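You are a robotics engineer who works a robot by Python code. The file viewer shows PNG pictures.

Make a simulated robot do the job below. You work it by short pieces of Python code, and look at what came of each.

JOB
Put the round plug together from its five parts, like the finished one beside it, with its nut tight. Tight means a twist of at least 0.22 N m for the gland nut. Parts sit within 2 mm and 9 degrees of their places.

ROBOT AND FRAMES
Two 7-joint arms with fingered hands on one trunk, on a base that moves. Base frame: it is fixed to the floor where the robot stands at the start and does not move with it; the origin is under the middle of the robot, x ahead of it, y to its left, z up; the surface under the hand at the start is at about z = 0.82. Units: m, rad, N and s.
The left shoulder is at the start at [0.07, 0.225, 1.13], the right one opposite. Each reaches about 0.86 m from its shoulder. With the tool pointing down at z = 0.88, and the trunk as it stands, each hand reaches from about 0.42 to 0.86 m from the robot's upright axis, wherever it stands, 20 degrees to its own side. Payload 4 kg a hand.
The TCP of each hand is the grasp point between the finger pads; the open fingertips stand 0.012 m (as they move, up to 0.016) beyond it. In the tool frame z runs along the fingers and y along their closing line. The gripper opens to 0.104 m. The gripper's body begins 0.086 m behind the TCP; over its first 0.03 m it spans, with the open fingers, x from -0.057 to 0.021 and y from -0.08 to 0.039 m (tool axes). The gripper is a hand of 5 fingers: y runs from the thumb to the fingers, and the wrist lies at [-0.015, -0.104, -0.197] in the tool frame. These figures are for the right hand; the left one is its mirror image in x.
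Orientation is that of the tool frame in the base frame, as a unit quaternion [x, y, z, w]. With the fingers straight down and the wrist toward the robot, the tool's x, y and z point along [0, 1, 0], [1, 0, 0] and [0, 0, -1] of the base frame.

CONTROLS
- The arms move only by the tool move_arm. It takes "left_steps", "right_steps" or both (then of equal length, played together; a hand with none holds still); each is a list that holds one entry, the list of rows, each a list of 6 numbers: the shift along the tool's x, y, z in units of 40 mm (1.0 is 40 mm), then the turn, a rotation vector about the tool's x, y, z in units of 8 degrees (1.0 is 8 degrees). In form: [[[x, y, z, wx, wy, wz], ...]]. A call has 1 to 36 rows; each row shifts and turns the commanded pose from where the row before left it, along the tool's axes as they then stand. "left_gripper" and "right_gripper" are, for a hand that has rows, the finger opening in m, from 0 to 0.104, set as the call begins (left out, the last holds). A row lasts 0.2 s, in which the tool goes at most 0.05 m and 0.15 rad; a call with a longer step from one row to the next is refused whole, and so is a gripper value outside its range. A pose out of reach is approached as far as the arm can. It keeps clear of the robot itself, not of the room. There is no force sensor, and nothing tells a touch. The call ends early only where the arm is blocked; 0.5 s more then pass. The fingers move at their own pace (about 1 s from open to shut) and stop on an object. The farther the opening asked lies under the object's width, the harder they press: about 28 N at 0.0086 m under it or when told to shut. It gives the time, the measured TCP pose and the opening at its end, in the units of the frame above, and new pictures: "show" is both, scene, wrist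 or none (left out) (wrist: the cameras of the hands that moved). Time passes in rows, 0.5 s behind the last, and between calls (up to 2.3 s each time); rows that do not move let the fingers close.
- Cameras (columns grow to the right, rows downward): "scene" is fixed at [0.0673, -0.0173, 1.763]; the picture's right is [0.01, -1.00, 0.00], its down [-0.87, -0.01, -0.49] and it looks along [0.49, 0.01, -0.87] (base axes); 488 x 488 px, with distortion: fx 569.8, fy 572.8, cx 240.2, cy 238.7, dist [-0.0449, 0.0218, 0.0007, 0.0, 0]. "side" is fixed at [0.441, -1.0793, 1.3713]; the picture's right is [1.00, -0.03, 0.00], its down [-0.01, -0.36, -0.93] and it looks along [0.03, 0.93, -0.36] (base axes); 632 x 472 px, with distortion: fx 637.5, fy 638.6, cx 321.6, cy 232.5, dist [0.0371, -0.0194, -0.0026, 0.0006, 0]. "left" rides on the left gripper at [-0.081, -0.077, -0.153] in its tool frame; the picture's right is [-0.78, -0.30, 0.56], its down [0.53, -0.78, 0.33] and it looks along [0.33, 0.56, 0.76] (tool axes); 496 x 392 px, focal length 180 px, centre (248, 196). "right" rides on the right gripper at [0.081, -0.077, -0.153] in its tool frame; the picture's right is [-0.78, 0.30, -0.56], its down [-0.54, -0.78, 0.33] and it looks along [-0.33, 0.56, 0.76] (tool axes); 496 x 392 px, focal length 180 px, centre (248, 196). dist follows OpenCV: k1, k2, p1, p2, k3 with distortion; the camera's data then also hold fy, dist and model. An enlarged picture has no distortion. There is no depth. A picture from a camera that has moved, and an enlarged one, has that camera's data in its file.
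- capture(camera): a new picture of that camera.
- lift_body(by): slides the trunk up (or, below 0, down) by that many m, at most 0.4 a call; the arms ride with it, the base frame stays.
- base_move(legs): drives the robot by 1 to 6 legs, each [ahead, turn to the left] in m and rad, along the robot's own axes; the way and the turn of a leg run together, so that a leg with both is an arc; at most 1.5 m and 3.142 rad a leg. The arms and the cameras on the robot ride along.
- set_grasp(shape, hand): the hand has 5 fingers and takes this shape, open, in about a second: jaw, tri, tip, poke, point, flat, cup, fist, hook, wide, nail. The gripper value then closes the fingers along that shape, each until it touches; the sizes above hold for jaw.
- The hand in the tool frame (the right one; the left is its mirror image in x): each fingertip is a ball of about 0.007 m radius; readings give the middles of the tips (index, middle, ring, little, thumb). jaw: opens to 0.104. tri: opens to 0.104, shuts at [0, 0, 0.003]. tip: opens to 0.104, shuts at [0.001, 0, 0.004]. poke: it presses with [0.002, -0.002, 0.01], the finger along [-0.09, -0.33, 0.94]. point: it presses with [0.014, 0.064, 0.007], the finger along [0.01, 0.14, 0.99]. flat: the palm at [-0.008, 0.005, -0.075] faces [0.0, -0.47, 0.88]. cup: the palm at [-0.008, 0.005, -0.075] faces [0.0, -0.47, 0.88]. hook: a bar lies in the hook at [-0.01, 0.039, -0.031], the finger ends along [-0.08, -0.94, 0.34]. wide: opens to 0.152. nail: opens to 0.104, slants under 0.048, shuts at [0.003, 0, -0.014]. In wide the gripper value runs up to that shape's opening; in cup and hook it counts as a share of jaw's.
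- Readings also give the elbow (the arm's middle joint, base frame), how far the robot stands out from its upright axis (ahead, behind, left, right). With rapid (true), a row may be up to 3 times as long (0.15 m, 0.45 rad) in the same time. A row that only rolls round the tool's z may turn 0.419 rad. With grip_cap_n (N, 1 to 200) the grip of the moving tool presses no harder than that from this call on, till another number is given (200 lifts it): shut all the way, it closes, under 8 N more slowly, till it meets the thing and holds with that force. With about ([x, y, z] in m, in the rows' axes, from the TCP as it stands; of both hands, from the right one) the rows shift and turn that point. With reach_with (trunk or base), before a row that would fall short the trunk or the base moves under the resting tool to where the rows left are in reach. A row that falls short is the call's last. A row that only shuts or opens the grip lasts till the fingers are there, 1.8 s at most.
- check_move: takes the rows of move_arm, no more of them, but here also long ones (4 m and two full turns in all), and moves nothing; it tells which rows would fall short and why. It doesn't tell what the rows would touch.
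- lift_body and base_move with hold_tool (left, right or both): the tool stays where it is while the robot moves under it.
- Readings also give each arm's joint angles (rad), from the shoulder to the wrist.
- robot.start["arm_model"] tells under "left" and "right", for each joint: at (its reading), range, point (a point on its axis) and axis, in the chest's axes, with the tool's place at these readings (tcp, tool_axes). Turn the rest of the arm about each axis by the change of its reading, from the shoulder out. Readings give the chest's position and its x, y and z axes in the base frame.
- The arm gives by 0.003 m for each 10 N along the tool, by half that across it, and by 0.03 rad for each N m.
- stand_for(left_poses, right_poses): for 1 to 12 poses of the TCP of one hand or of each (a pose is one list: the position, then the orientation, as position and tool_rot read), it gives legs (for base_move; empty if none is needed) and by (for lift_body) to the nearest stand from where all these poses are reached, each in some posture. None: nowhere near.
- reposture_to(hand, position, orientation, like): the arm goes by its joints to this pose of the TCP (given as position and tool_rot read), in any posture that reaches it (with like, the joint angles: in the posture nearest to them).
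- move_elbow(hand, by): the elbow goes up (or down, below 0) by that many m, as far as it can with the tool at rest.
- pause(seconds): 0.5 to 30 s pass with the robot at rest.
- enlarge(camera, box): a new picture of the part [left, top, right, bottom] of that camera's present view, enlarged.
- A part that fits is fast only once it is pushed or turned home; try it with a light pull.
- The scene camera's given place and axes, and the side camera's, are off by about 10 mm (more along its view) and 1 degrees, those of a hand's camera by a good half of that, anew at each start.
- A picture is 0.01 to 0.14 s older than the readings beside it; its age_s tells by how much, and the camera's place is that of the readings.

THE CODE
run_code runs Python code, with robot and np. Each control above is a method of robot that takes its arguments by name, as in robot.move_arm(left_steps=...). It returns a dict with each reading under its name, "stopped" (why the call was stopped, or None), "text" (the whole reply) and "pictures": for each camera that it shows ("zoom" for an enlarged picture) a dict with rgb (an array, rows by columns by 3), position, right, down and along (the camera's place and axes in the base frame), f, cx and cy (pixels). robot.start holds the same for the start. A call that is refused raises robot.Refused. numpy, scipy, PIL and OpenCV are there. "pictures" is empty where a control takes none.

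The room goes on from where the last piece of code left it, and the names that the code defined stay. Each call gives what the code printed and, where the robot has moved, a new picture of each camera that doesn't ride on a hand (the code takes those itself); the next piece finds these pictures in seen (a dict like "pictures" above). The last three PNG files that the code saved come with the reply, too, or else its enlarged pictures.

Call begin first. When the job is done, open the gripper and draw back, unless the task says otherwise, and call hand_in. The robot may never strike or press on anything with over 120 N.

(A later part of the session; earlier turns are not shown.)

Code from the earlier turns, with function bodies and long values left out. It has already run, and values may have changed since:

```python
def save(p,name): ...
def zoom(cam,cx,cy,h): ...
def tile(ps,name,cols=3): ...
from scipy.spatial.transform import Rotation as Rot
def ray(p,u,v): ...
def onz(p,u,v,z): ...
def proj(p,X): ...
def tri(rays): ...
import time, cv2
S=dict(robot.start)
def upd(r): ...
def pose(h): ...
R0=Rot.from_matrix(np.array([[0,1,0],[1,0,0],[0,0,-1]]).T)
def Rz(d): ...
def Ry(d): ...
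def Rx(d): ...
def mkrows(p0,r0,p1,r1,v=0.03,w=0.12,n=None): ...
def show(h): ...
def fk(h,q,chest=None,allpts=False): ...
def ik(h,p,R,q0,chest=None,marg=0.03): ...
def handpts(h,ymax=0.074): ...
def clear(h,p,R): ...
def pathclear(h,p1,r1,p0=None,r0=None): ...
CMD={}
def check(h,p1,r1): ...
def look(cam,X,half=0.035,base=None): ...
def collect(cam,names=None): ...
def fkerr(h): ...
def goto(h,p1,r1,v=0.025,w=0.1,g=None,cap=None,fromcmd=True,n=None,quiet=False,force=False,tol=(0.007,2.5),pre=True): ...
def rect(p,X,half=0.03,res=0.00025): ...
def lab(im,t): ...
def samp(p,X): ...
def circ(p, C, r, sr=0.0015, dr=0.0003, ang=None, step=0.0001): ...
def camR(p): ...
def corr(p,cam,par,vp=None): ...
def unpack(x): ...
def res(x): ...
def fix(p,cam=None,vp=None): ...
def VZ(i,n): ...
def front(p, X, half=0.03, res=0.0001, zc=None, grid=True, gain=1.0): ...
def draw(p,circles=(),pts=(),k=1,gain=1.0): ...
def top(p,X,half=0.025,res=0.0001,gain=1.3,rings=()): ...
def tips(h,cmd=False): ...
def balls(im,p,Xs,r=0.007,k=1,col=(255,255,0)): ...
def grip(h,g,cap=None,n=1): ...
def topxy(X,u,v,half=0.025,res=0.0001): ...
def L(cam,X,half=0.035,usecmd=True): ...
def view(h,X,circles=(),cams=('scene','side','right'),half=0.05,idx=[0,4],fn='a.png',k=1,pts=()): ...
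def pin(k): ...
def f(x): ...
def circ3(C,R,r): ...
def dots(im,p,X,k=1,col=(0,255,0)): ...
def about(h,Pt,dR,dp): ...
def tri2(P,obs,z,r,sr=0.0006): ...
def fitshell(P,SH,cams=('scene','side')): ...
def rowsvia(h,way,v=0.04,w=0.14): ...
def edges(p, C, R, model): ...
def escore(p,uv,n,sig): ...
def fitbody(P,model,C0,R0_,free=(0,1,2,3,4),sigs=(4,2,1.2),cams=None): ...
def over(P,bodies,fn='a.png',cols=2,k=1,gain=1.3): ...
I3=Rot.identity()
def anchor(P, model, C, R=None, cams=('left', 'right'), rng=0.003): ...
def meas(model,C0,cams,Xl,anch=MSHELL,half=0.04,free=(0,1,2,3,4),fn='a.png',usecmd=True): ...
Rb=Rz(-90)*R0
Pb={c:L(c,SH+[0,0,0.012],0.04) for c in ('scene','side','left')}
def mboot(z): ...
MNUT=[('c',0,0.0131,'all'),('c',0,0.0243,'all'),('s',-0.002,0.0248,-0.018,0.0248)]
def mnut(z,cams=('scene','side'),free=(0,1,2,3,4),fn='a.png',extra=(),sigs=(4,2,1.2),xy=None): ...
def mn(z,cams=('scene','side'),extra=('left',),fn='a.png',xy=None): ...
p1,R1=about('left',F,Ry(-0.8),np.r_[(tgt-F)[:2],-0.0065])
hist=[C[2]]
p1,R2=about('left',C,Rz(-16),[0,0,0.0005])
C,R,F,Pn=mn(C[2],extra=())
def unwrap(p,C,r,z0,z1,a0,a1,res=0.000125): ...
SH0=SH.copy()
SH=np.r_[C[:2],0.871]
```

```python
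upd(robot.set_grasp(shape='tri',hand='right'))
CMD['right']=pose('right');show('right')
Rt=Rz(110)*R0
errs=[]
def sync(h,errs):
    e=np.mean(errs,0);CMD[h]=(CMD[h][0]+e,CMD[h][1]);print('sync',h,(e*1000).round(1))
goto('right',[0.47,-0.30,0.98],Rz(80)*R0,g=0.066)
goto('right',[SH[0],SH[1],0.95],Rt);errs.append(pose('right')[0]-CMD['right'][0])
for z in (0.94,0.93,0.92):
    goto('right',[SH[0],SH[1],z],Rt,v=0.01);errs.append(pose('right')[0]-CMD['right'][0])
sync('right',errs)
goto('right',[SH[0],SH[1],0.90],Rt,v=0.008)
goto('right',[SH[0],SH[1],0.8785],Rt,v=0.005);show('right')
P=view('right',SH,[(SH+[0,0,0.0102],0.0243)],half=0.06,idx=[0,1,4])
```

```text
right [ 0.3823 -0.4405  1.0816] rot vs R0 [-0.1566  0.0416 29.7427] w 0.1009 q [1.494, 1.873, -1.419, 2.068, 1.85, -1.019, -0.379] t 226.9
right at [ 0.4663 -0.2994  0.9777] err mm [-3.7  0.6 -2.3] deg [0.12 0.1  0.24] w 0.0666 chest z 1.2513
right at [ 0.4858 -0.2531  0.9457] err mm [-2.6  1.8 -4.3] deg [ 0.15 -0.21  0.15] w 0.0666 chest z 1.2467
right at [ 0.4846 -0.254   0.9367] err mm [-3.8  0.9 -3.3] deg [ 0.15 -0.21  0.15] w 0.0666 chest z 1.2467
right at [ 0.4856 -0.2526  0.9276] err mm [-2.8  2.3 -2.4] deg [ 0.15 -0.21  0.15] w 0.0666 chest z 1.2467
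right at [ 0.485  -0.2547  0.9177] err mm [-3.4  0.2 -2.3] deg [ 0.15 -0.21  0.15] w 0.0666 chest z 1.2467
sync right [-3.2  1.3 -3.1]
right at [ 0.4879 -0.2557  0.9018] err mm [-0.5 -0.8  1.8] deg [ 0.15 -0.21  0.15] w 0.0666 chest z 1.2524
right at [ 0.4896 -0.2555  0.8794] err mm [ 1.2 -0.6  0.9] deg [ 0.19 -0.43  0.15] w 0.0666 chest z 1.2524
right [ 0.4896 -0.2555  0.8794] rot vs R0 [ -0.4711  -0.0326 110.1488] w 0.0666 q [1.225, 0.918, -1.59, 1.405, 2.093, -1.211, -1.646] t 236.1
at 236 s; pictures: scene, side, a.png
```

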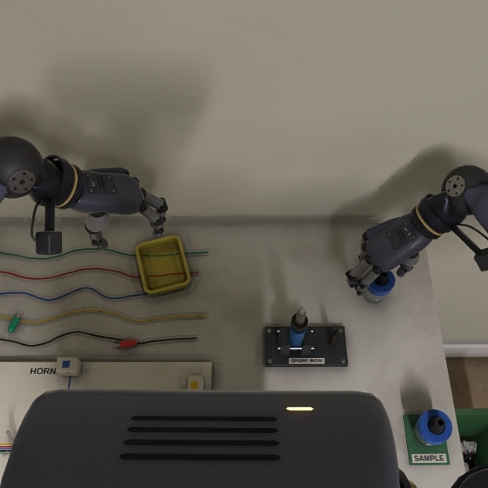

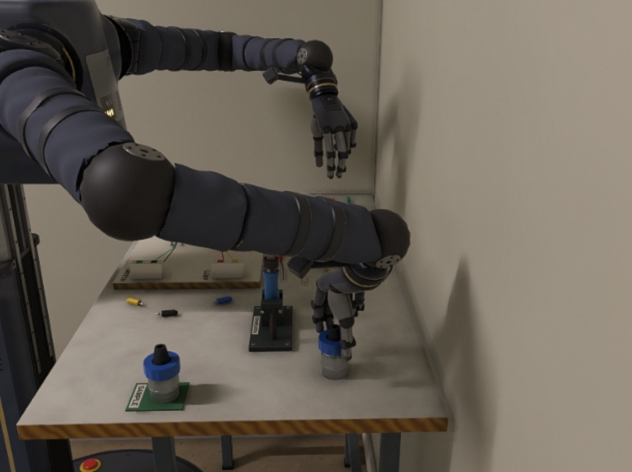

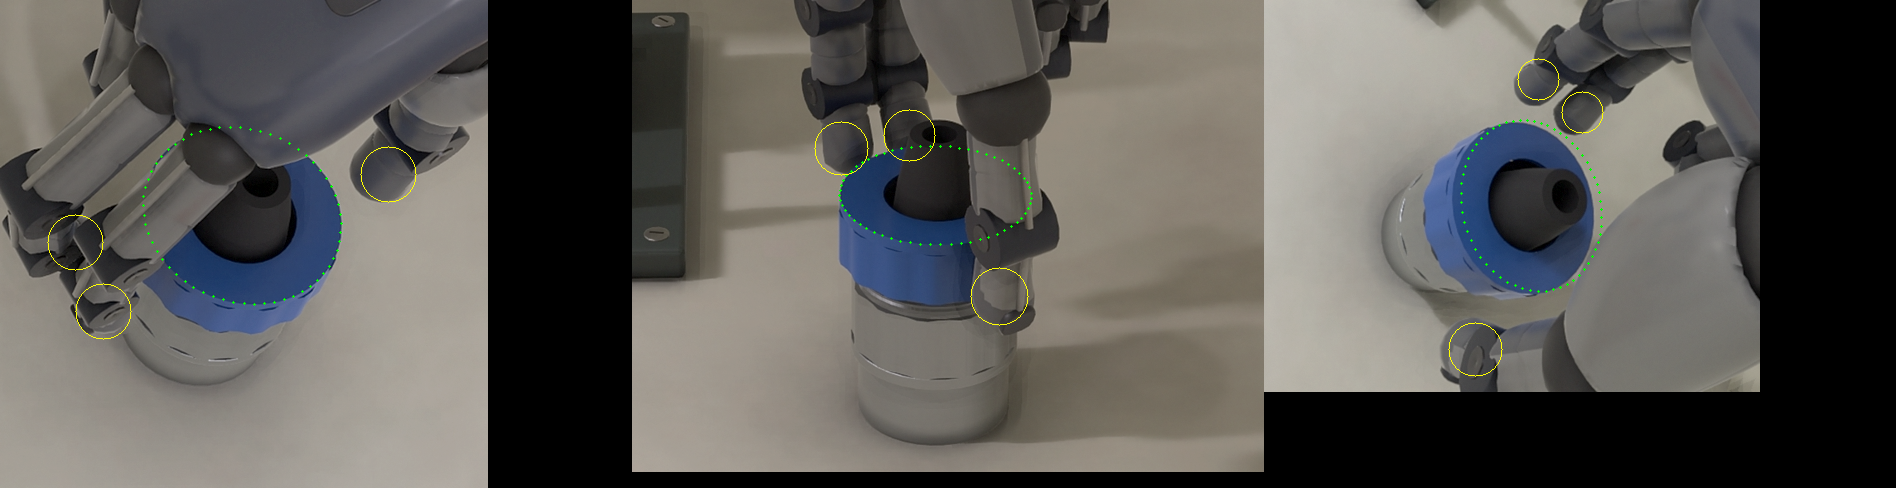

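```python
goto('right',CMD['right'][0]+[-0.0006,0.0003,-0.0012],Rt,v=0.005)
grip('right',0.054,None,3)
grip('right',0.0,5,4)
grip('right',0.0,12,2)
MSH2=[('s',-0.015,0.021,-0.033,0.021),('s',-0.037,0.0195,-0.053,0.0195),('c',-0.053,0.0192,'near'),('c',-0.034,0.021,'near')]
def mplug(C0,cams=('scene','side'),fn='a.png',nz=0.010):
    C0=np.array(C0,float);Pn={c:L(c,C0-[0,0,0.012],0.05) for c in cams}
    Cn,_=fitbody(Pn,MNUT,C0+[0,0,nz],I3,free=(0,1,2),sigs=(3,2,1.2))
    Cs,_=fitbody(Pn,MSH2,np.r_[Cn[:2],C0[2]],I3,free=(0,1,2),sigs=(3,2,1.2))
    print('nut',Cn,'shell',Cs,'nut over shell mm',((Cn-Cs)*1000).round(2))
    over(Pn,[(MSH2,Cs,I3),(MNUT,Cn,I3)],fn,cols=len(Pn),gain=1.5);return Cn,Cs,Pn
Cn,Cs,Pn=mplug(SH,fn='b.png')
goto('right',CMD['right'][0]+[0,0,0.004],Rt,v=0.001)
Cn,Cs,Pn=mplug(SH+[0,0,0.002],nz=0.012)
```

```text
right at [ 0.4897 -0.2554  0.8769] err mm [ 1.9 -0.8 -0.4] deg [ 0.04 -0.23  0.15] w 0.0666 chest z 1.2524
grip 0.0537 [[0.0094, 0.0337, 0.0035], [-0.0094, 0.0337, 0.0034], [0.0001, -0.0349, 0.0035]] pos-cmd [ 2.1 -0.7 -0.2]
grip 0.0436 [[0.0086, 0.0283, 0.0034], [-0.0091, 0.0279, 0.0039], [-0.0002, -0.03, 0.0038]] pos-cmd [ 2.  -0.7 -0.5]
grip 0.0416 [[0.0088, 0.0279, 0.0031], [-0.0091, 0.0279, 0.0039], [-0.0002, -0.03, 0.0038]] pos-cmd [ 2.1 -0.7 -0.3]
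nut [ 0.4878 -0.2543  0.8812] shell [ 0.4885 -0.2543  0.8708] nut over shell mm [-0.67  0.03 10.41]
right at [ 0.4875 -0.2549  0.8804] err mm [-0.3 -0.3 -0.9] deg [ 0.04 -0.23  0.15] w 0.0411 chest z 1.2524
nut [ 0.4872 -0.2545  0.8849] shell [ 0.4883 -0.2526  0.8711] nut over shell mm [-1.07 -1.93 13.73]
at 242 s; pictures: scene, side, b.png, a.png
```

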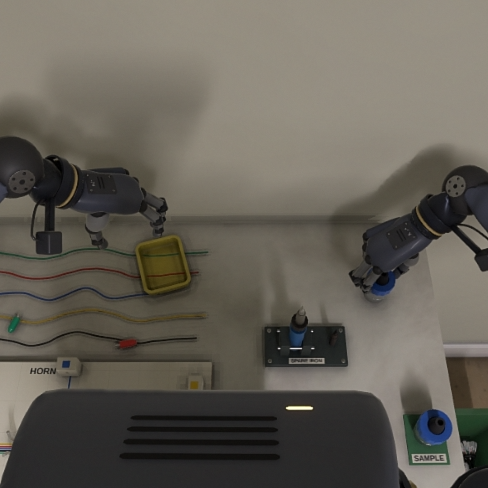

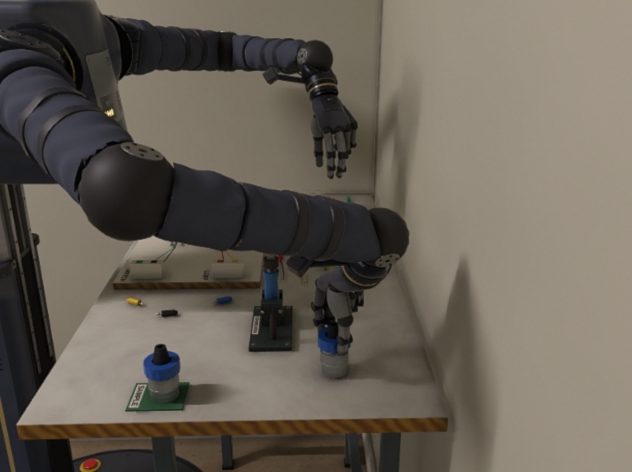

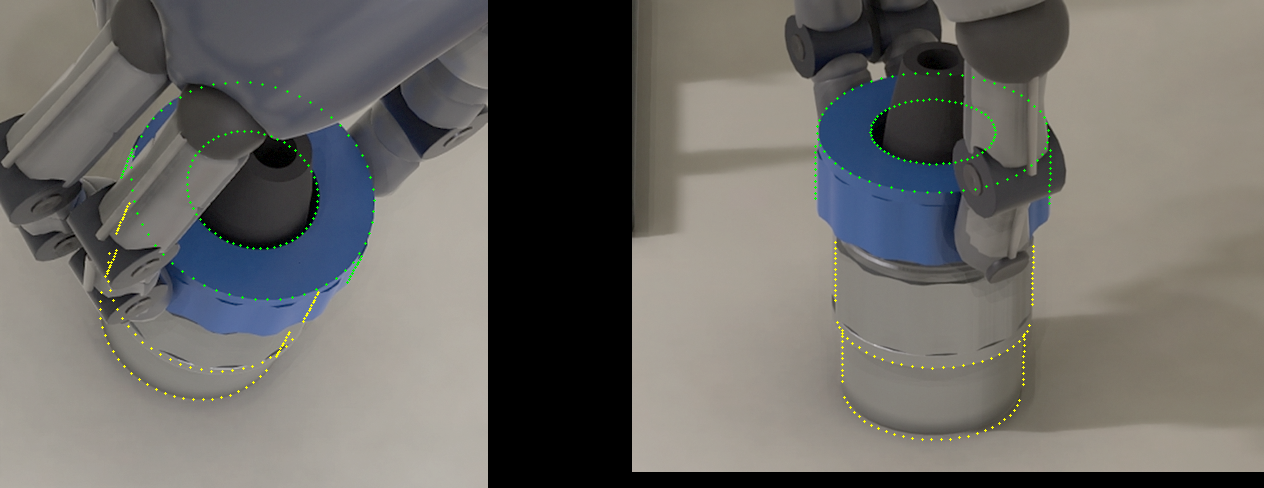

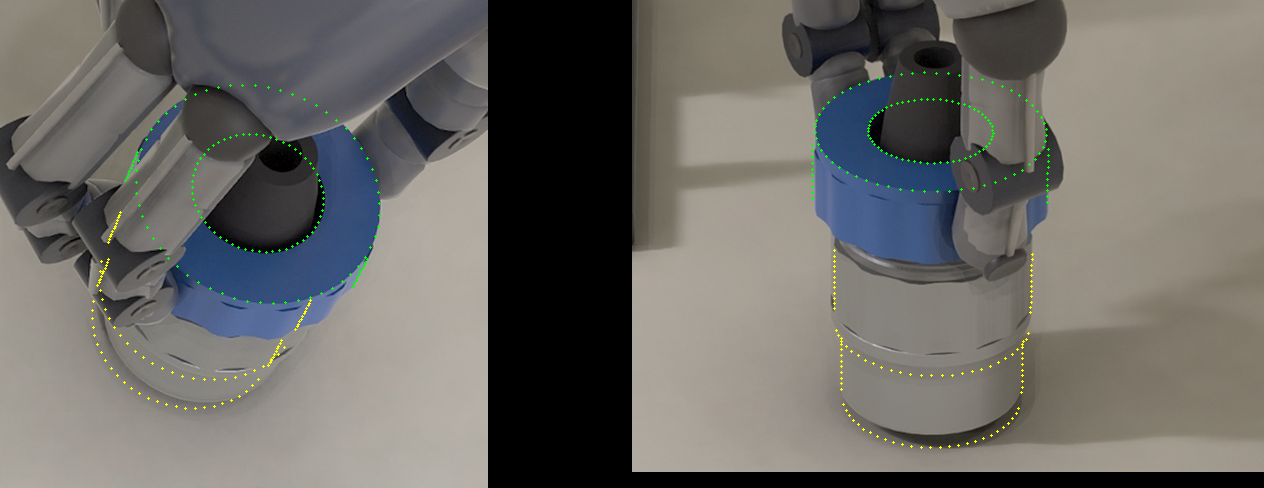

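```python
def phase(p,C,r,z0,z1,span=50,n=12):
    d=p['position']-C;az=np.degrees(np.arctan2(d[1],d[0]))
    a=np.radians(np.arange(az-45,az+45,0.5));z=np.arange(z0,z1,0.0002)
    X=np.stack([C[0]+r*np.cos(a)[None,:]+0*z[:,None],C[1]+r*np.sin(a)[None,:]+0*z[:,None],z[:,None]+0*a[None,:]],-1)
    g=samp(p,X).mean(-1);s=np.median(g,0)-g.min(0);s=s-s.mean()
    return np.degrees(np.angle((s*np.exp(1j*n*a)).sum()))/n%30
goto('right',CMD['right'][0]+[0.0006,0,-0.007],Rt,v=0.001)
Cn,Cs,Pn=mplug(SH,fn='b.png')
ph=lambda Pn,Cn:[round(float(phase(Pn[c],Cn,0.0208,0.838,0.8425)),1) for c in Pn]
print('phase',ph(Pn,Cn))
ims=[unwrap(Pn['side'],Cn,0.021,0.832,0.865,-170,-10)]
for k in range(2):
    p1,R1=about('right',Cn,Rz(-20),[0,0,-0.0001]);goto('right',p1,R1,w=0.07)
    Cn,Cs,Pn=mplug(np.r_[Cn[:2],0.871]);print('phase',ph(Pn,Cn));ims.append(unwrap(Pn['side'],Cn,0.021,0.832,0.865,-170,-10))
tile(ims,'b.png',1)
```

```text
right at [ 0.4893 -0.253   0.8779] err mm [0.9 1.6 3.6] deg [ 0.19 -0.43  0.15] w 0.0412 chest z 1.2525
nut [ 0.4881 -0.2535  0.8812] shell [ 0.4886 -0.2534  0.8707] nut over shell mm [-0.53 -0.1  10.46]
phase [2.4, 3.7]
right at [ 0.4891 -0.2531  0.8777] err mm [1.1 1.5 3.5] deg [ 0.23 -0.11  0.34] w 0.0408 chest z 1.2496
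nut [ 0.4877 -0.2532  0.8811] shell [ 0.4879 -0.2537  0.8711] nut over shell mm [-0.28  0.52  9.95]
phase [19.4, 20.5]
right at [ 0.4874 -0.2525  0.8769] err mm [-0.1  2.2  2.8] deg [ 0.07 -0.25  0.3 ] w 0.0408 chest z 1.2497
nut [ 0.4865 -0.2522  0.881 ] shell [ 0.487  -0.2524  0.871 ] nut over shell mm [-0.44  0.13 10.06]
phase [1.2, 2.6]
at 246 s; pictures: scene, side, a.png, b.png
```

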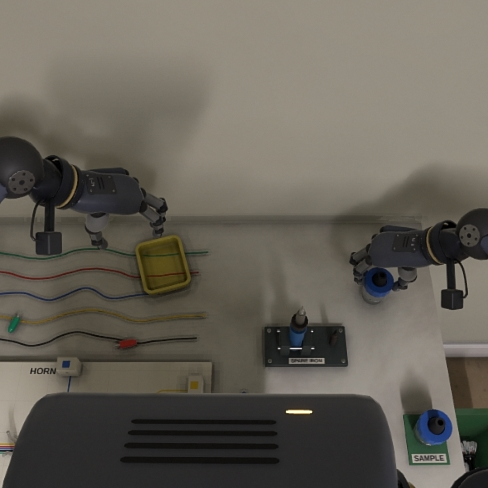

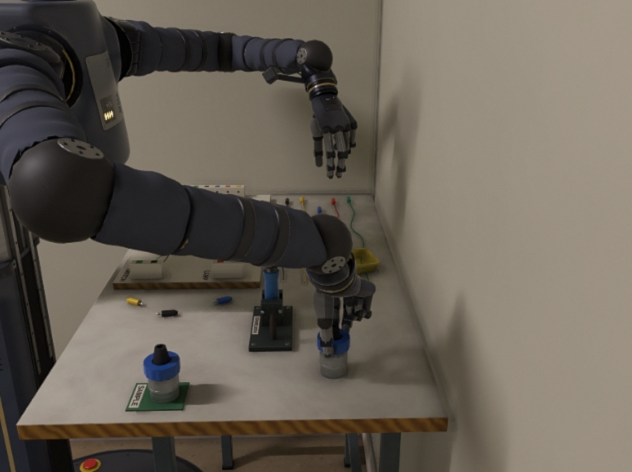

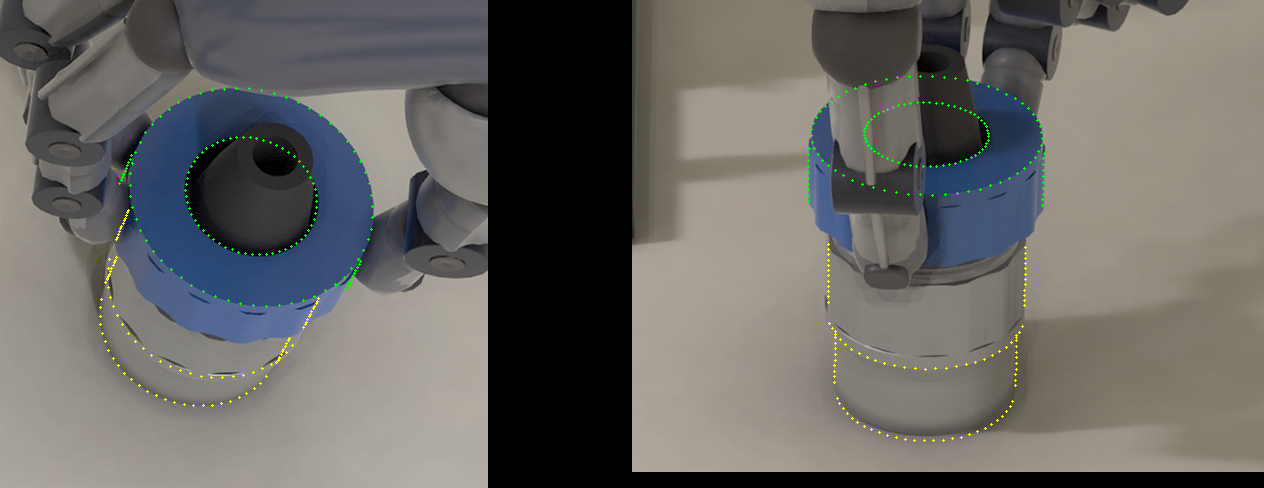

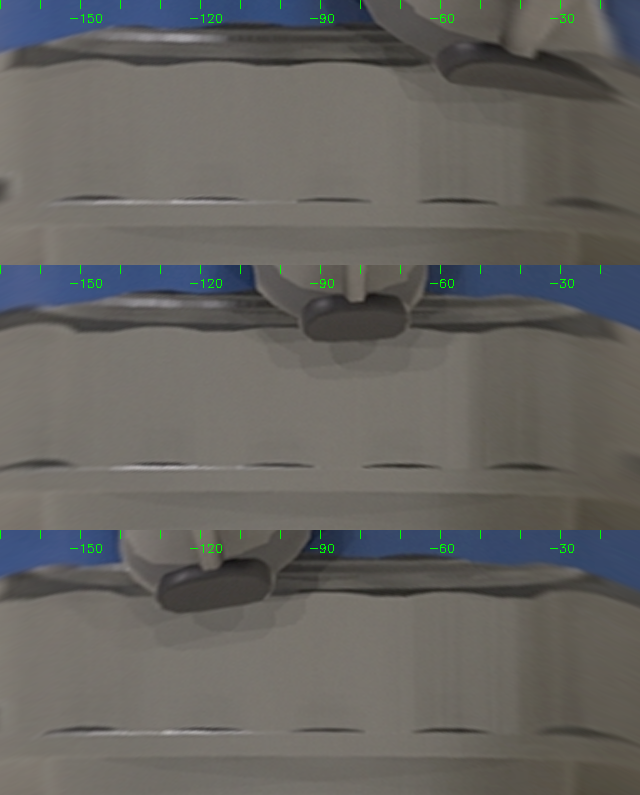

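```python
def RH(az,pitch=0):
    z=np.array([np.cos(np.radians(az)),np.sin(np.radians(az)),0]);x=np.array([0,0,-1.]);R=Rot.from_matrix(np.array([x,np.cross(z,x),z]).T)
    return R
qL=np.array(S['left_joint angles']);qR=np.array(S['right_joint angles'])
for H in ([0.50,-0.05,0.95],[0.50,-0.03,0.98]):
  for az in (-100,-85,-70,-55):
    q=qL.copy();p0,r0=CMD['left'];rv=(r0.inv()*RH(az)).as_rotvec()
    for s_ in np.linspace(0.1,1,6):
        q,e1,e2=ik('left',p0+(np.array(H)-p0)*s_,r0*Rot.from_rotvec(rv*s_),q)
    J=fk('left',q,None,True)[2];print(H,az,q.round(2),round(e1,3),round(e2,3),'elbow',J[3],'wrist',J[5],np.round(clear('left',np.array(H),RH(az)),3))
q=qR.copy()
for y in (130,110,80,50,20,-10,-30):
    p=np.array([0.50,-0.05,0.99]);q,e1,e2=ik('right',p,Rz(y)*R0,q);J=fk('right',q,None,True)[2];print(y,q.round(2),round(e1,3),round(e2,3),'elbow',J[3],np.round(clear('right',p,Rz(y)*R0),3))
CMD['left']=pose('left')
print(robot.check_move(left_steps=[rowsvia('left',[([0.48,0.12,1.0],RH(-85)),([0.495,0.02,0.95],RH(-85)),([0.5,-0.05,0.95],RH(-85))])])['text'])
```

```text
[0.5, -0.05, 0.95] -100 [ 0.43  0.49 -0.92  1.55  2.51 -0.34 -0.32] 0.0 0.0 elbow [0.2034 0.3676 0.9837] wrist [0.4314 0.1624 0.935 ] [0.043 0.058 0.06 ]
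[0.5, -0.05, 0.95] -85 [ 0.51  0.59 -1.21  1.71  1.56  0.27  0.72] 0.0 0.0 elbow [0.2149 0.3919 1.0046] wrist [0.3787 0.1374 0.935 ] [0.063 0.047 0.06 ]
[0.5, -0.05, 0.95] -70 [ 0.59  0.56 -1.43  1.8   2.02  0.72  0.3 ] 0.0 0.0 elbow [0.233  0.3834 1.0105] wrist [0.3344 0.0996 0.935 ] [0.065 0.044 0.06 ]
[0.5, -0.05, 0.95] -55 [-0.27 -0.24 -0.34  1.81  0.45 -0.07  0.81] 0.0 0.0 elbow [0.0031 0.1386 0.9375] wrist [0.3013 0.0516 0.935 ] [0.071 0.043 0.06 ]
[0.5, -0.03, 0.98] -100 [ 0.47  0.59 -0.95  1.65  2.53 -0.3  -0.25] 0.0 0.0 elbow [0.2081 0.395  1.0028] wrist [0.4314 0.1824 0.965 ] [0.043 0.074 0.09 ]
[0.5, -0.03, 0.98] -85 [ 0.32  0.56 -0.89  1.81  2.23  0.04 -0.07] 0.0 0.0 elbow [0.171  0.3878 0.9808] wrist [0.3788 0.1574 0.965 ] [0.063 0.061 0.09 ]
[0.5, -0.03, 0.98] -70 [ 0.65  0.64 -1.45  1.91  2.11  0.73  0.26] 0.0 0.0 elbow [0.2383 0.4073 1.0323] wrist [0.3344 0.1196 0.965 ] [0.065 0.054 0.09 ]
[0.5, -0.03, 0.98] -55 [-0.28 -0.24 -0.31  1.93  0.35 -0.19  0.91] 0.0 0.0 elbow [-0.0007  0.139   0.9382] wrist [0.3013 0.0716 0.965 ] [0.071 0.056 0.09 ]
130 [ 1.44  0.45 -1.56  1.35  2.11 -1.39 -1.45] 0.0 0.0 elbow [ 0.3718 -0.3511  1.2104] [0.005 0.085 0.159]
110 [ 1.45  0.56 -1.58  1.52  2.04 -1.15 -1.11] 0.0 0.0 elbow [ 0.356  -0.3844  1.2135] [0.033 0.089 0.159]
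80 [ 1.48  0.69 -1.64  1.76  1.72 -0.85 -0.41] 0.0 0.0 elbow [ 0.3354 -0.4185  1.2231] [0.068 0.066 0.159]
50 [ 1.4   0.72 -1.56  1.96  1.13 -0.93  0.47] 0.0 0.0 elbow [ 0.3267 -0.4266  1.2043] [0.046 0.041 0.159]
20 [ 1.34  0.63 -1.51  2.05  0.79 -1.29  1.15] 0.0 0.0 elbow [ 0.34   -0.4031  1.1866] [0.049 0.045 0.159]
-10 [ 1.31  0.47 -1.5   2.01  0.7  -1.7   1.64] 0.0 0.0 elbow [ 0.3628 -0.3553  1.1734] [0.061 0.025 0.159]
-30 [ 1.28  0.35 -1.46  1.92  0.71 -1.94  1.92] 0.0 0.0 elbow [ 0.3732 -0.319   1.1617] [0.062 0.033 0.159]
every row is in reach
left fingertips at the last pose, as now bent (base frame): [[0.541, -0.051, 0.959], [0.541, -0.051, 0.941], [0.489, 0.004, 0.926], [0.487, 0.011, 0.914], [0.46, -0.057, 0.951]]
at 246 s; pictures: scene, side
```

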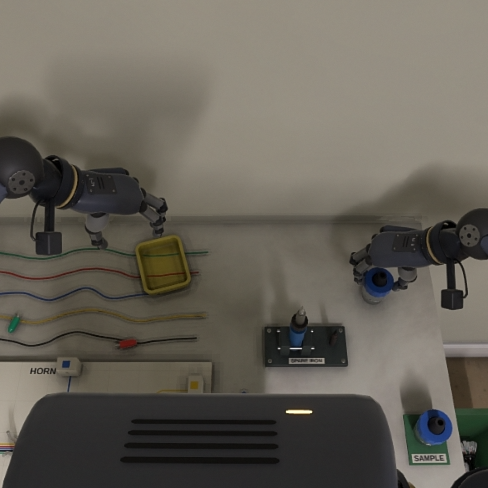

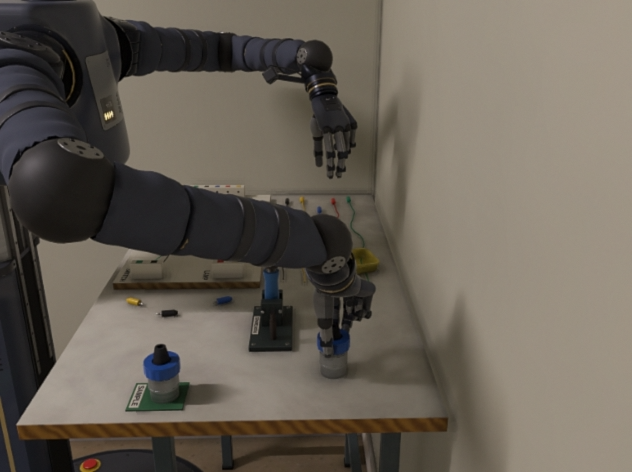

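```python
H=np.array([0.495,-0.04,0.96]);RL=RH(-108);zl=RL.apply([0,0,1])
print(robot.check_move(left_steps=[rowsvia('left',[(H-0.12*zl+[-0.02,0,0.04],RL),(H-0.07*zl,RL),(H,RL)])])['text'])
errs=[]
goto('left',H-0.12*zl+[-0.02,0,0.04],RL,g=0.072,w=0.08);show('left')
for d in (0.10,0.09,0.08,0.07):
    goto('left',H-d*zl+[0,0,0],RL,v=0.015);errs.append(pose('left')[0]-CMD['left'][0])
sync('left',errs);show('left');print(S['left_elbow'])
```

```text
every row is in reach
left fingertips at the last pose, as now bent (base frame): [[0.532, -0.057, 0.97], [0.532, -0.057, 0.952], [0.505, 0.014, 0.936], [0.507, 0.021, 0.924], [0.455, -0.031, 0.961]]
Traceback (most recent call last):
  File "code62", line 5, in <module>
    goto('left',H-0.12*zl+[-0.02,0,0.04],RL,g=0.072,w=0.08);show('left')
    ~~~~^^^^^^^^^^^^^^^^^^^^^^^^^^^^^^^^^^^^^^^^^^^^^^^^^^^
  File "code12", line 7, in goto
    if not force and (c[0]<0.005 or c[1]<0.01): raise Exception('clearance %s'%c)
                                                ^^^^^^^^^^^^^^^^^^^^^^^^^^^^^^^^^
Exception: clearance [-0.0053  0.1841  0.11  ]
at 246 s; pictures: scene, side
```

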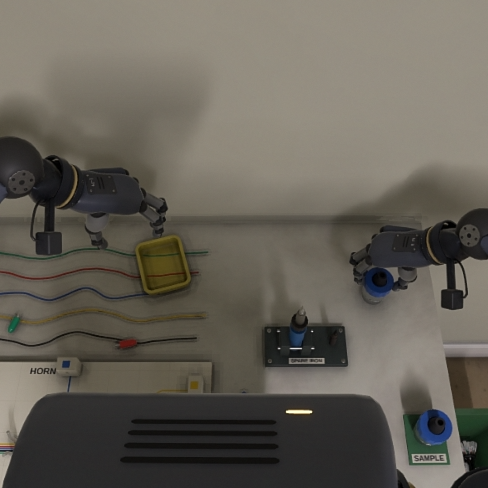

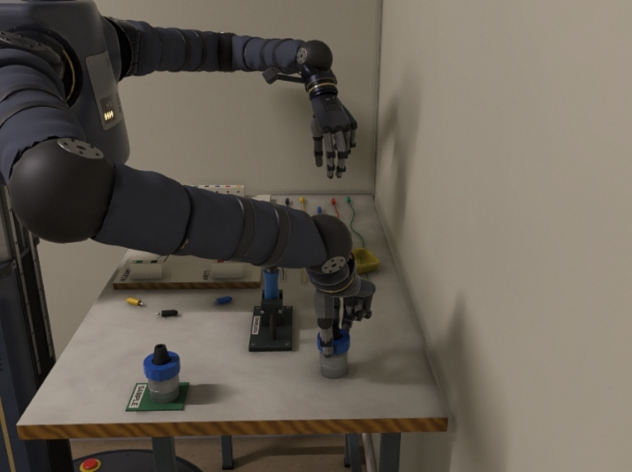

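```python
H=np.array([0.485,-0.03,0.96]);RL=RH(-106);zl=RL.apply([0,0,1])
errs=[]
goto('left',[0.465,0.08,1.01],RL,g=0.072,w=0.08);show('left')
goto('left',[0.485,0.01,0.97],RL,v=0.02);errs.append(pose('left')[0]-CMD['left'][0])
for d in (0.02,0.01,0.0):
    goto('left',H-d*zl,RL,v=0.015);errs.append(pose('left')[0]-CMD['left'][0])
sync('left',errs);show('left');print(S['left_elbow'],clear('left',*CMD['left']),S['left_fingertips'])
```

```text
left at [0.4655 0.0807 1.0106] err mm [0.5 0.7 0.6] deg [-0.03  0.18  0.19] w 0.0741 chest z 1.2493
left [0.4655 0.0807 1.0106] rot vs R0 [-90.0804   0.1624 -15.8066] w 0.0741 q [0.284, 0.81, -0.642, 1.768, 2.461, -0.621, -0.093] t 251.2
left at [0.4861 0.0083 0.9708] err mm [ 1.1 -1.7  0.8] deg [-0.13  0.31  0.19] w 0.0741 chest z 1.2493
left at [ 0.4925 -0.0114  0.9618] err mm [ 2.  -0.6  1.8] deg [-0.13  0.31  0.19] w 0.0741 chest z 1.2507
left at [ 0.4885 -0.0216  0.9607] err mm [ 0.7 -1.2  0.7] deg [-0.13  0.31  0.19] w 0.0741 chest z 1.2507
left at [ 0.4858 -0.0311  0.9608] err mm [ 0.8 -1.1  0.8] deg [0.1  0.28 0.19] w 0.0741 chest z 1.2507
sync left [ 1.2 -1.2  1. ]
left [ 0.4858 -0.0311  0.9608] rot vs R0 [-89.9826   0.2916 -15.8064] w 0.0741 q [0.386, 0.515, -0.813, 1.576, 2.32, -0.513, -0.134] t 254.8
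[0.1959, 0.3769, 0.9838] (np.float64(0.04515169576879907), np.float64(0.07371914719345053), np.float64(0.071025)) [[-0.0087, 0.0431, 0.0039], [0.0094, 0.0433, 0.0035], [0.0244, -0.0075, -0.0556], [0.0368, -0.007, -0.062], [0.0005, -0.0443, 0.0026]]
at 255 s; pictures: scene, side
```

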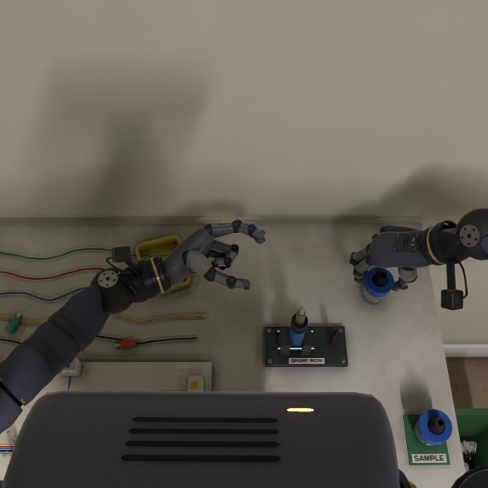

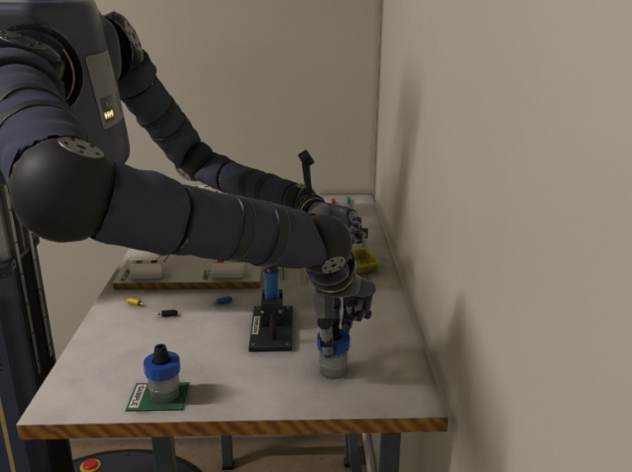

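```python
grip('right',0.0,15,1)
Rr1=CMD['right'][1]
goto('right',CMD['right'][0]+[0,0,0.018],Rr1,v=0.003)
Pn={c:L(c,np.r_[Cn[:2],0.875],0.05) for c in ('scene','side')}
Cn,_=fitbody(Pn,MNUT,Cn+[0,0,0.015],I3,free=(0,1,2),sigs=(3,2,1.2));print(Cn,Cn-CMD['right'][0])
over(Pn,[(MSH2,Cn-[0,0,0.010],I3),(MNUT,Cn,I3)],cols=2,gain=1.5)
```

```text
grip 0.0412 [[0.0096, 0.0278, 0.0041], [-0.0092, 0.027, 0.0038], [-0.0002, -0.03, 0.0038]] pos-cmd [-0.1  2.   2.7]
right at [ 0.4886 -0.2556  0.894 ] err mm [ 1.1 -0.9  1.9] deg [ 0.19 -0.27  0.19] w 0.0401 chest z 1.2507
[ 0.487  -0.2539  0.8979] [-0.0005  0.0008  0.0058]
at 257 s; pictures: scene, side, a.png
```

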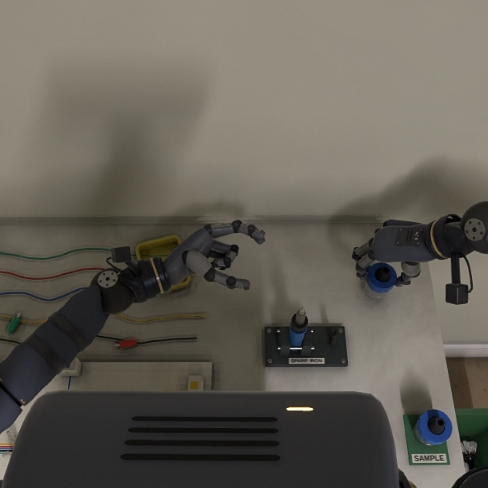

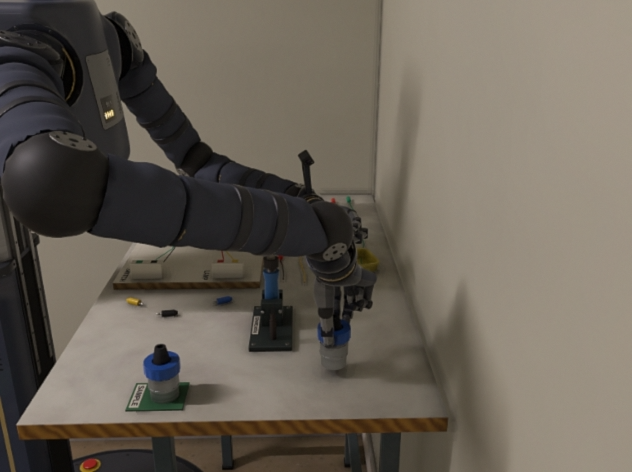

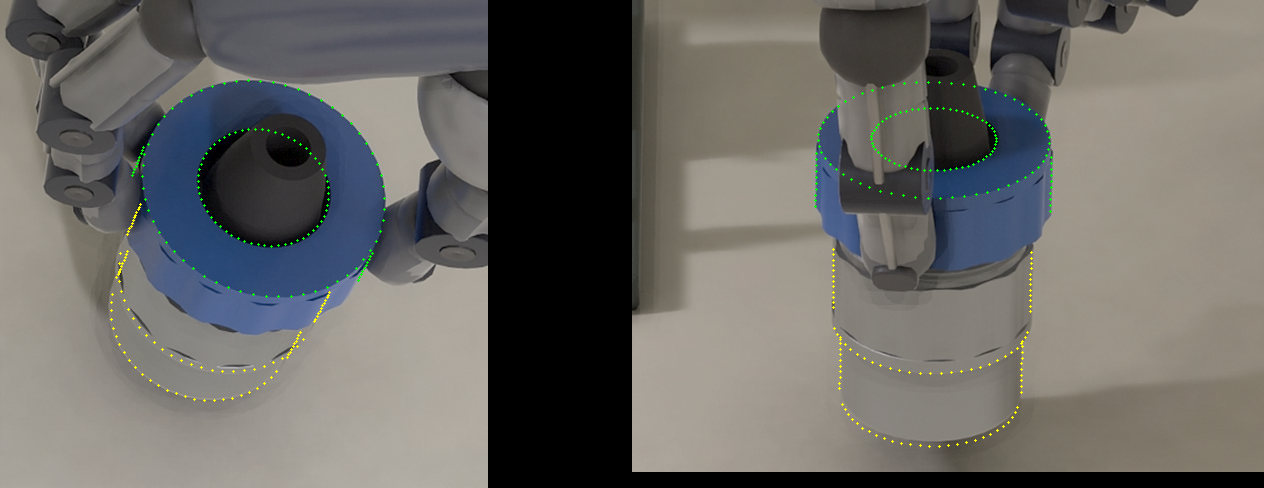

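```python
AX=CMD['left'][0]+0.003*zl
Rt=Rz(110)*R0
print(robot.check_move(right_steps=[rowsvia('right',[([0.49,-0.16,0.9975],Rz(95)*R0),(np.r_[(AX+0.05*zl)[:2],0.9975]+[0.012,0,0],Rt),(np.r_[AX[:2],0.9975],Rt),(np.r_[AX[:2],0.9975],Rz(50)*R0),(np.r_[AX[:2],0.9975],Rz(-10)*R0)])])['text'])
goto('right',[0.49,-0.22,0.95],Rz(85)*R0,v=0.01,w=0.06)
goto('right',[0.49,-0.16,0.9975],Rz(100)*R0,v=0.012,w=0.06)
goto('right',np.r_[(AX+0.05*zl)[:2],0.9975]+[0.008,0,0],Rt,v=0.012,w=0.06)
def both(X,cams=('scene','side','left','right'),half=0.07,fn='a.png',bodies=(),cols=2):
    P={c:L(c,X,half) for c in cams};P={c:p for c,p in P.items() if p is not None};ims=[]
    for c,p in P.items():
        im=draw(p,gain=1.4)
        for (model,C,R),col in zip(bodies,[(255,0,255),(0,255,0)]):
            for u,v in edges(p,C,R,model)[0]-0.5: cv2.circle(im,(int(round(u)),int(round(v))),1,col,-1)
        balls(im,p,tips('left',True)[[0,1,4]]);ims.append(im)
    tile(ims,fn,cols);return P
Cn=CMD['right'][0]+[0,0,0.0058]
P=both(AX+0.025*zl+[0,0,0.02],bodies=[(MSH2,Cn-[0,0,0.01],I3),(MNUT,Cn,I3)])
```

```text
every row is in reach
right fingertips at the last pose, as now bent (base frame): [[0.514, -0.03, 0.995], [0.51, -0.047, 0.995], [0.476, -0.059, 1.065], [0.473, -0.069, 1.069], [0.455, -0.029, 0.996]]
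right at [ 0.4896 -0.2188  0.9534] err mm [-0.4  1.2  3.4] deg [ 0.11 -0.12  0.3 ] w 0.0401 chest z 1.2497
right at [ 0.4906 -0.1588  0.9985] err mm [0.6 1.2 1. ] deg [0.   0.   0.21] w 0.0401 chest z 1.2538
right at [ 0.479  -0.0819  0.9994] err mm [-0.5  0.2  1.9] deg [-0.09 -0.13  0.04] w 0.0401 chest z 1.2534
at 262 s; pictures: scene, side, a.png
```

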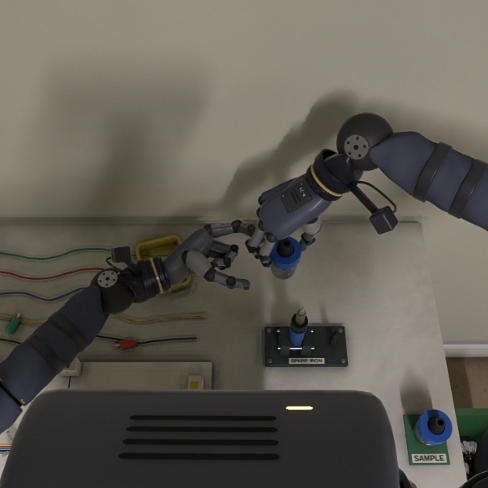

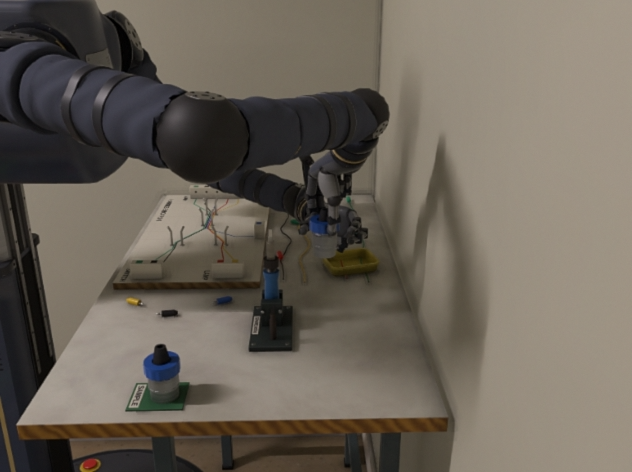

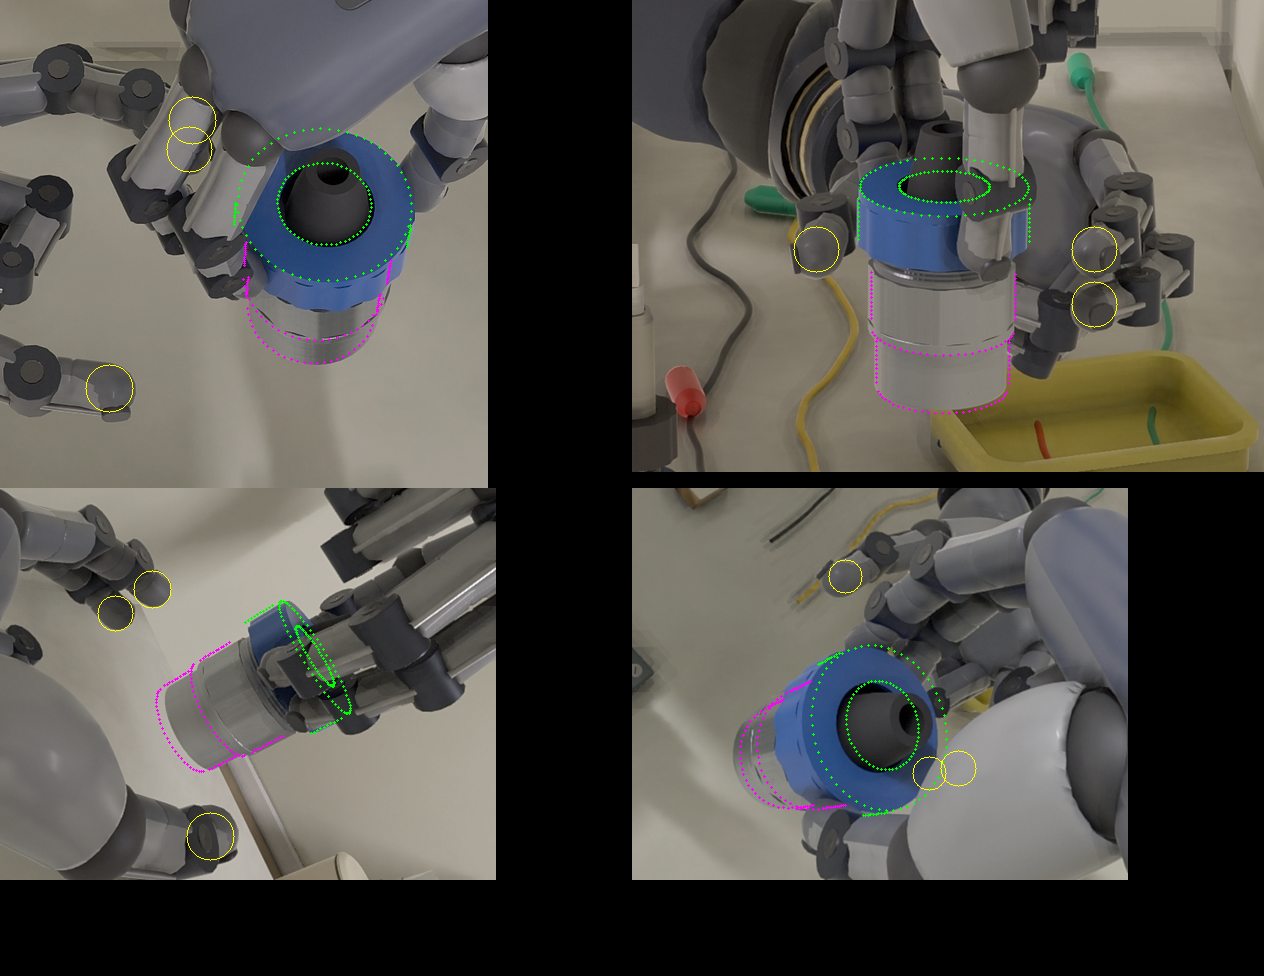

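```python
goto('right',np.r_[(AX+0.025*zl)[:2],0.9975]+[0.002,0,0],Rt,v=0.008)
goto('right',np.r_[AX[:2],0.9975]+[0.0005,0,0],Rt,v=0.006)
grip('left',0.052,200,3)
P=both(AX+[0,0,0.018],half=0.055)
Cn,Rn_=fitbody(P,MNUT,CMD['right'][0]+[0,0,0.0058],I3,free=(0,1,2),sigs=(3,2,1.2),cams=['scene','side']);print(Cn,Cn-AX)
P=both(AX+[0,0,0.018],half=0.055,bodies=[(MSH2,Cn-[0,0,0.01],I3),(MNUT,Cn,I3)]);print(tips('left',True)[[0,1,4]])
```

```text
right at [ 0.4787 -0.0592  0.9973] err mm [-1.7 -1.1 -0.2] deg [-0.09 -0.13  0.04] w 0.0401 chest z 1.2534
right at [ 0.4863 -0.0324  0.9975] err mm [0.5 1.6 0. ] deg [-0.09 -0.13  0.04] w 0.0401 chest z 1.2593
grip 0.0517 [[-0.0088, 0.0328, 0.004], [0.0095, 0.0327, 0.0042], [-0.0004, -0.0352, 0.0028]] pos-cmd [ 0.2 -0.1 -0.1]
[ 0.484  -0.034   1.0029] [-0.0013  0.      0.0419]
[[ 0.5166 -0.044   0.9698]
 [ 0.5164 -0.0442  0.9515]
 [ 0.4515 -0.0241  0.9614]]
at 267 s; pictures: scene, side, a.png
```

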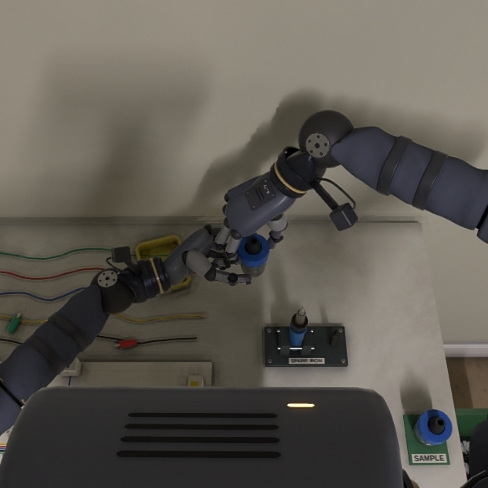

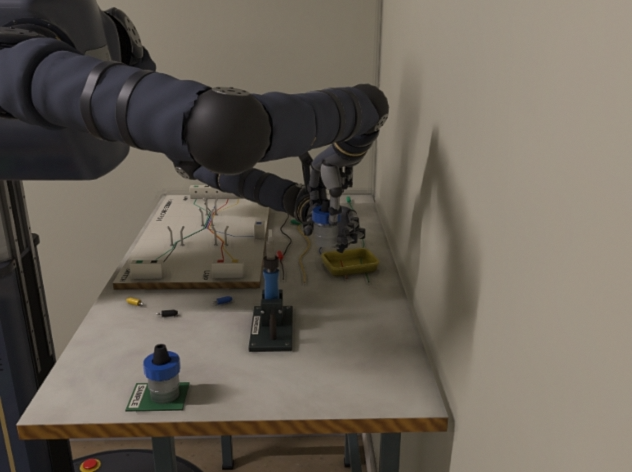

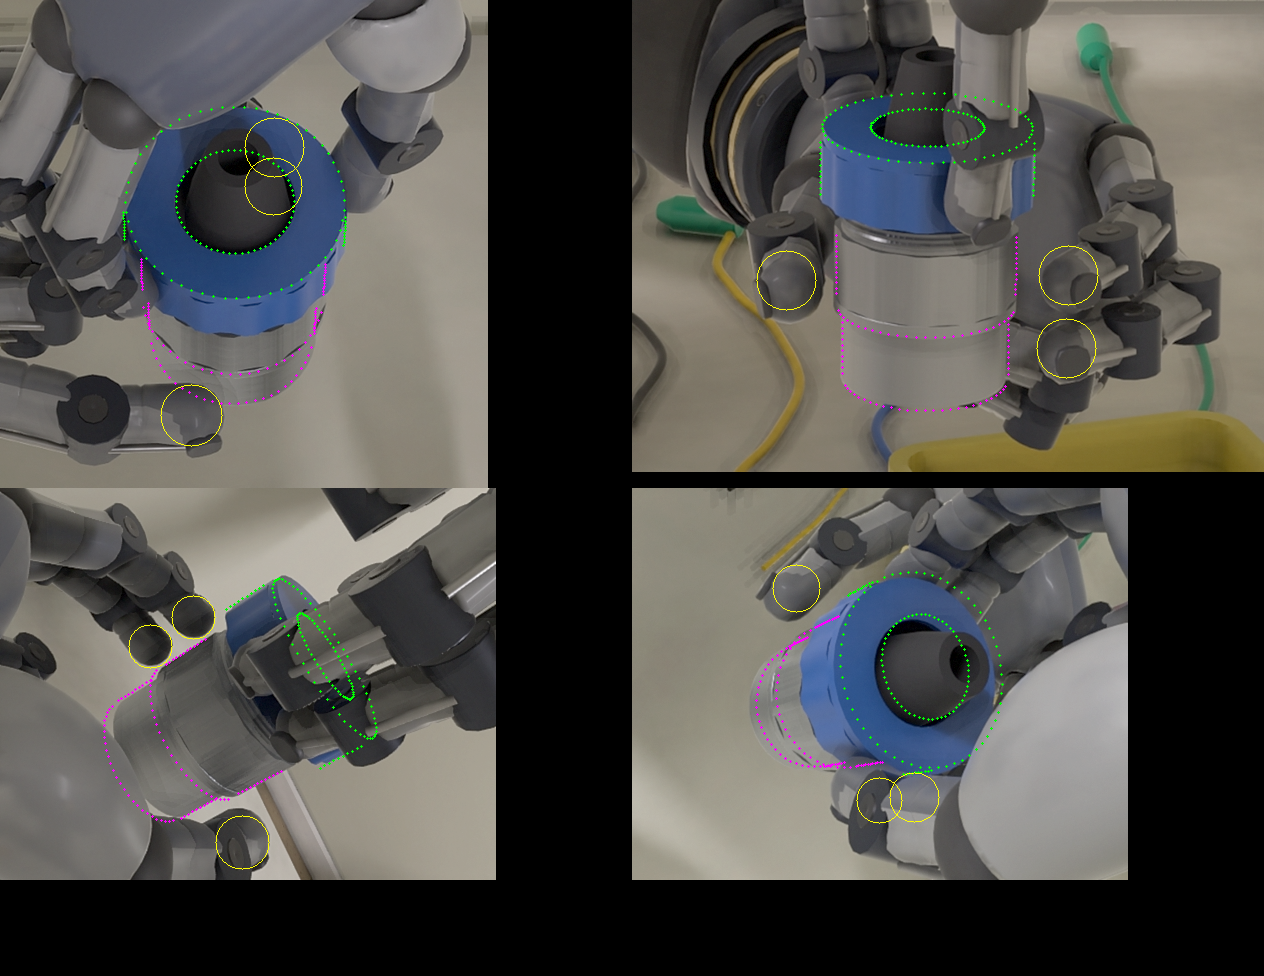

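```python
grip('left',0.0,6,4)
grip('left',0.0,15,2)
grip('left',0.0,200,3)
def mair(C0,half=0.05,fn='a.png',cams=('scene','side','left'),sigs=(3,2,1.2)):
    P={c:L(c,np.array(C0)-[0,0,0.022],half) for c in cams}
    Cn,_=fitbody(P,MNUT,np.array(C0),I3,free=(0,1,2),sigs=sigs,cams=['scene','side'])
    Cn,Rn=fitbody(P,MNUT,Cn,I3,sigs=(1.2,),cams=['scene','side'])
    print('nut',Cn,'tilt',Rn.as_rotvec(degrees=True).round(1))
    over(P,[(MSH2,Cn+Rn.apply([0,0,-0.01]),Rn),(MNUT,Cn,Rn)],fn,cols=len(P),gain=1.4);return Cn,Rn,P
Cn,Rn,P=mair(Cn);show('left');show('right')
```

```text
grip 0.0344 [[-0.0092, 0.0244, 0.0038], [0.0088, 0.0233, 0.0039], [0.0001, -0.0279, 0.0035]] pos-cmd [ 0.2 -0.3 -0. ]
grip 0.0325 [[-0.0092, 0.0244, 0.0038], [0.0081, 0.0214, 0.0045], [0.0, -0.0272, 0.0031]] pos-cmd [ 0.3 -0.2 -0.2]
grip 0.0287 [[-0.0096, 0.0234, 0.0044], [0.0102, 0.0214, 0.0047], [0.0, -0.0272, 0.0031]] pos-cmd [ 0.2 -0.3  0.1]
nut [ 0.4842 -0.0336  1.0027] tilt [-1.   0.5  0. ]
left [ 0.4864 -0.0315  0.9611] rot vs R0 [-90.0317   0.2271 -15.8712] w 0.0287 q [0.377, 0.503, -0.805, 1.552, 2.323, -0.531, -0.157] t 269.9
right [ 0.4863 -0.0326  0.9976] rot vs R0 [ -0.0927   0.1328 110.1486] w 0.0402 q [1.435, 0.553, -1.566, 1.58, 1.997, -1.127, -1.033] t 269.9
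at 270 s; pictures: scene, side, a.png
```

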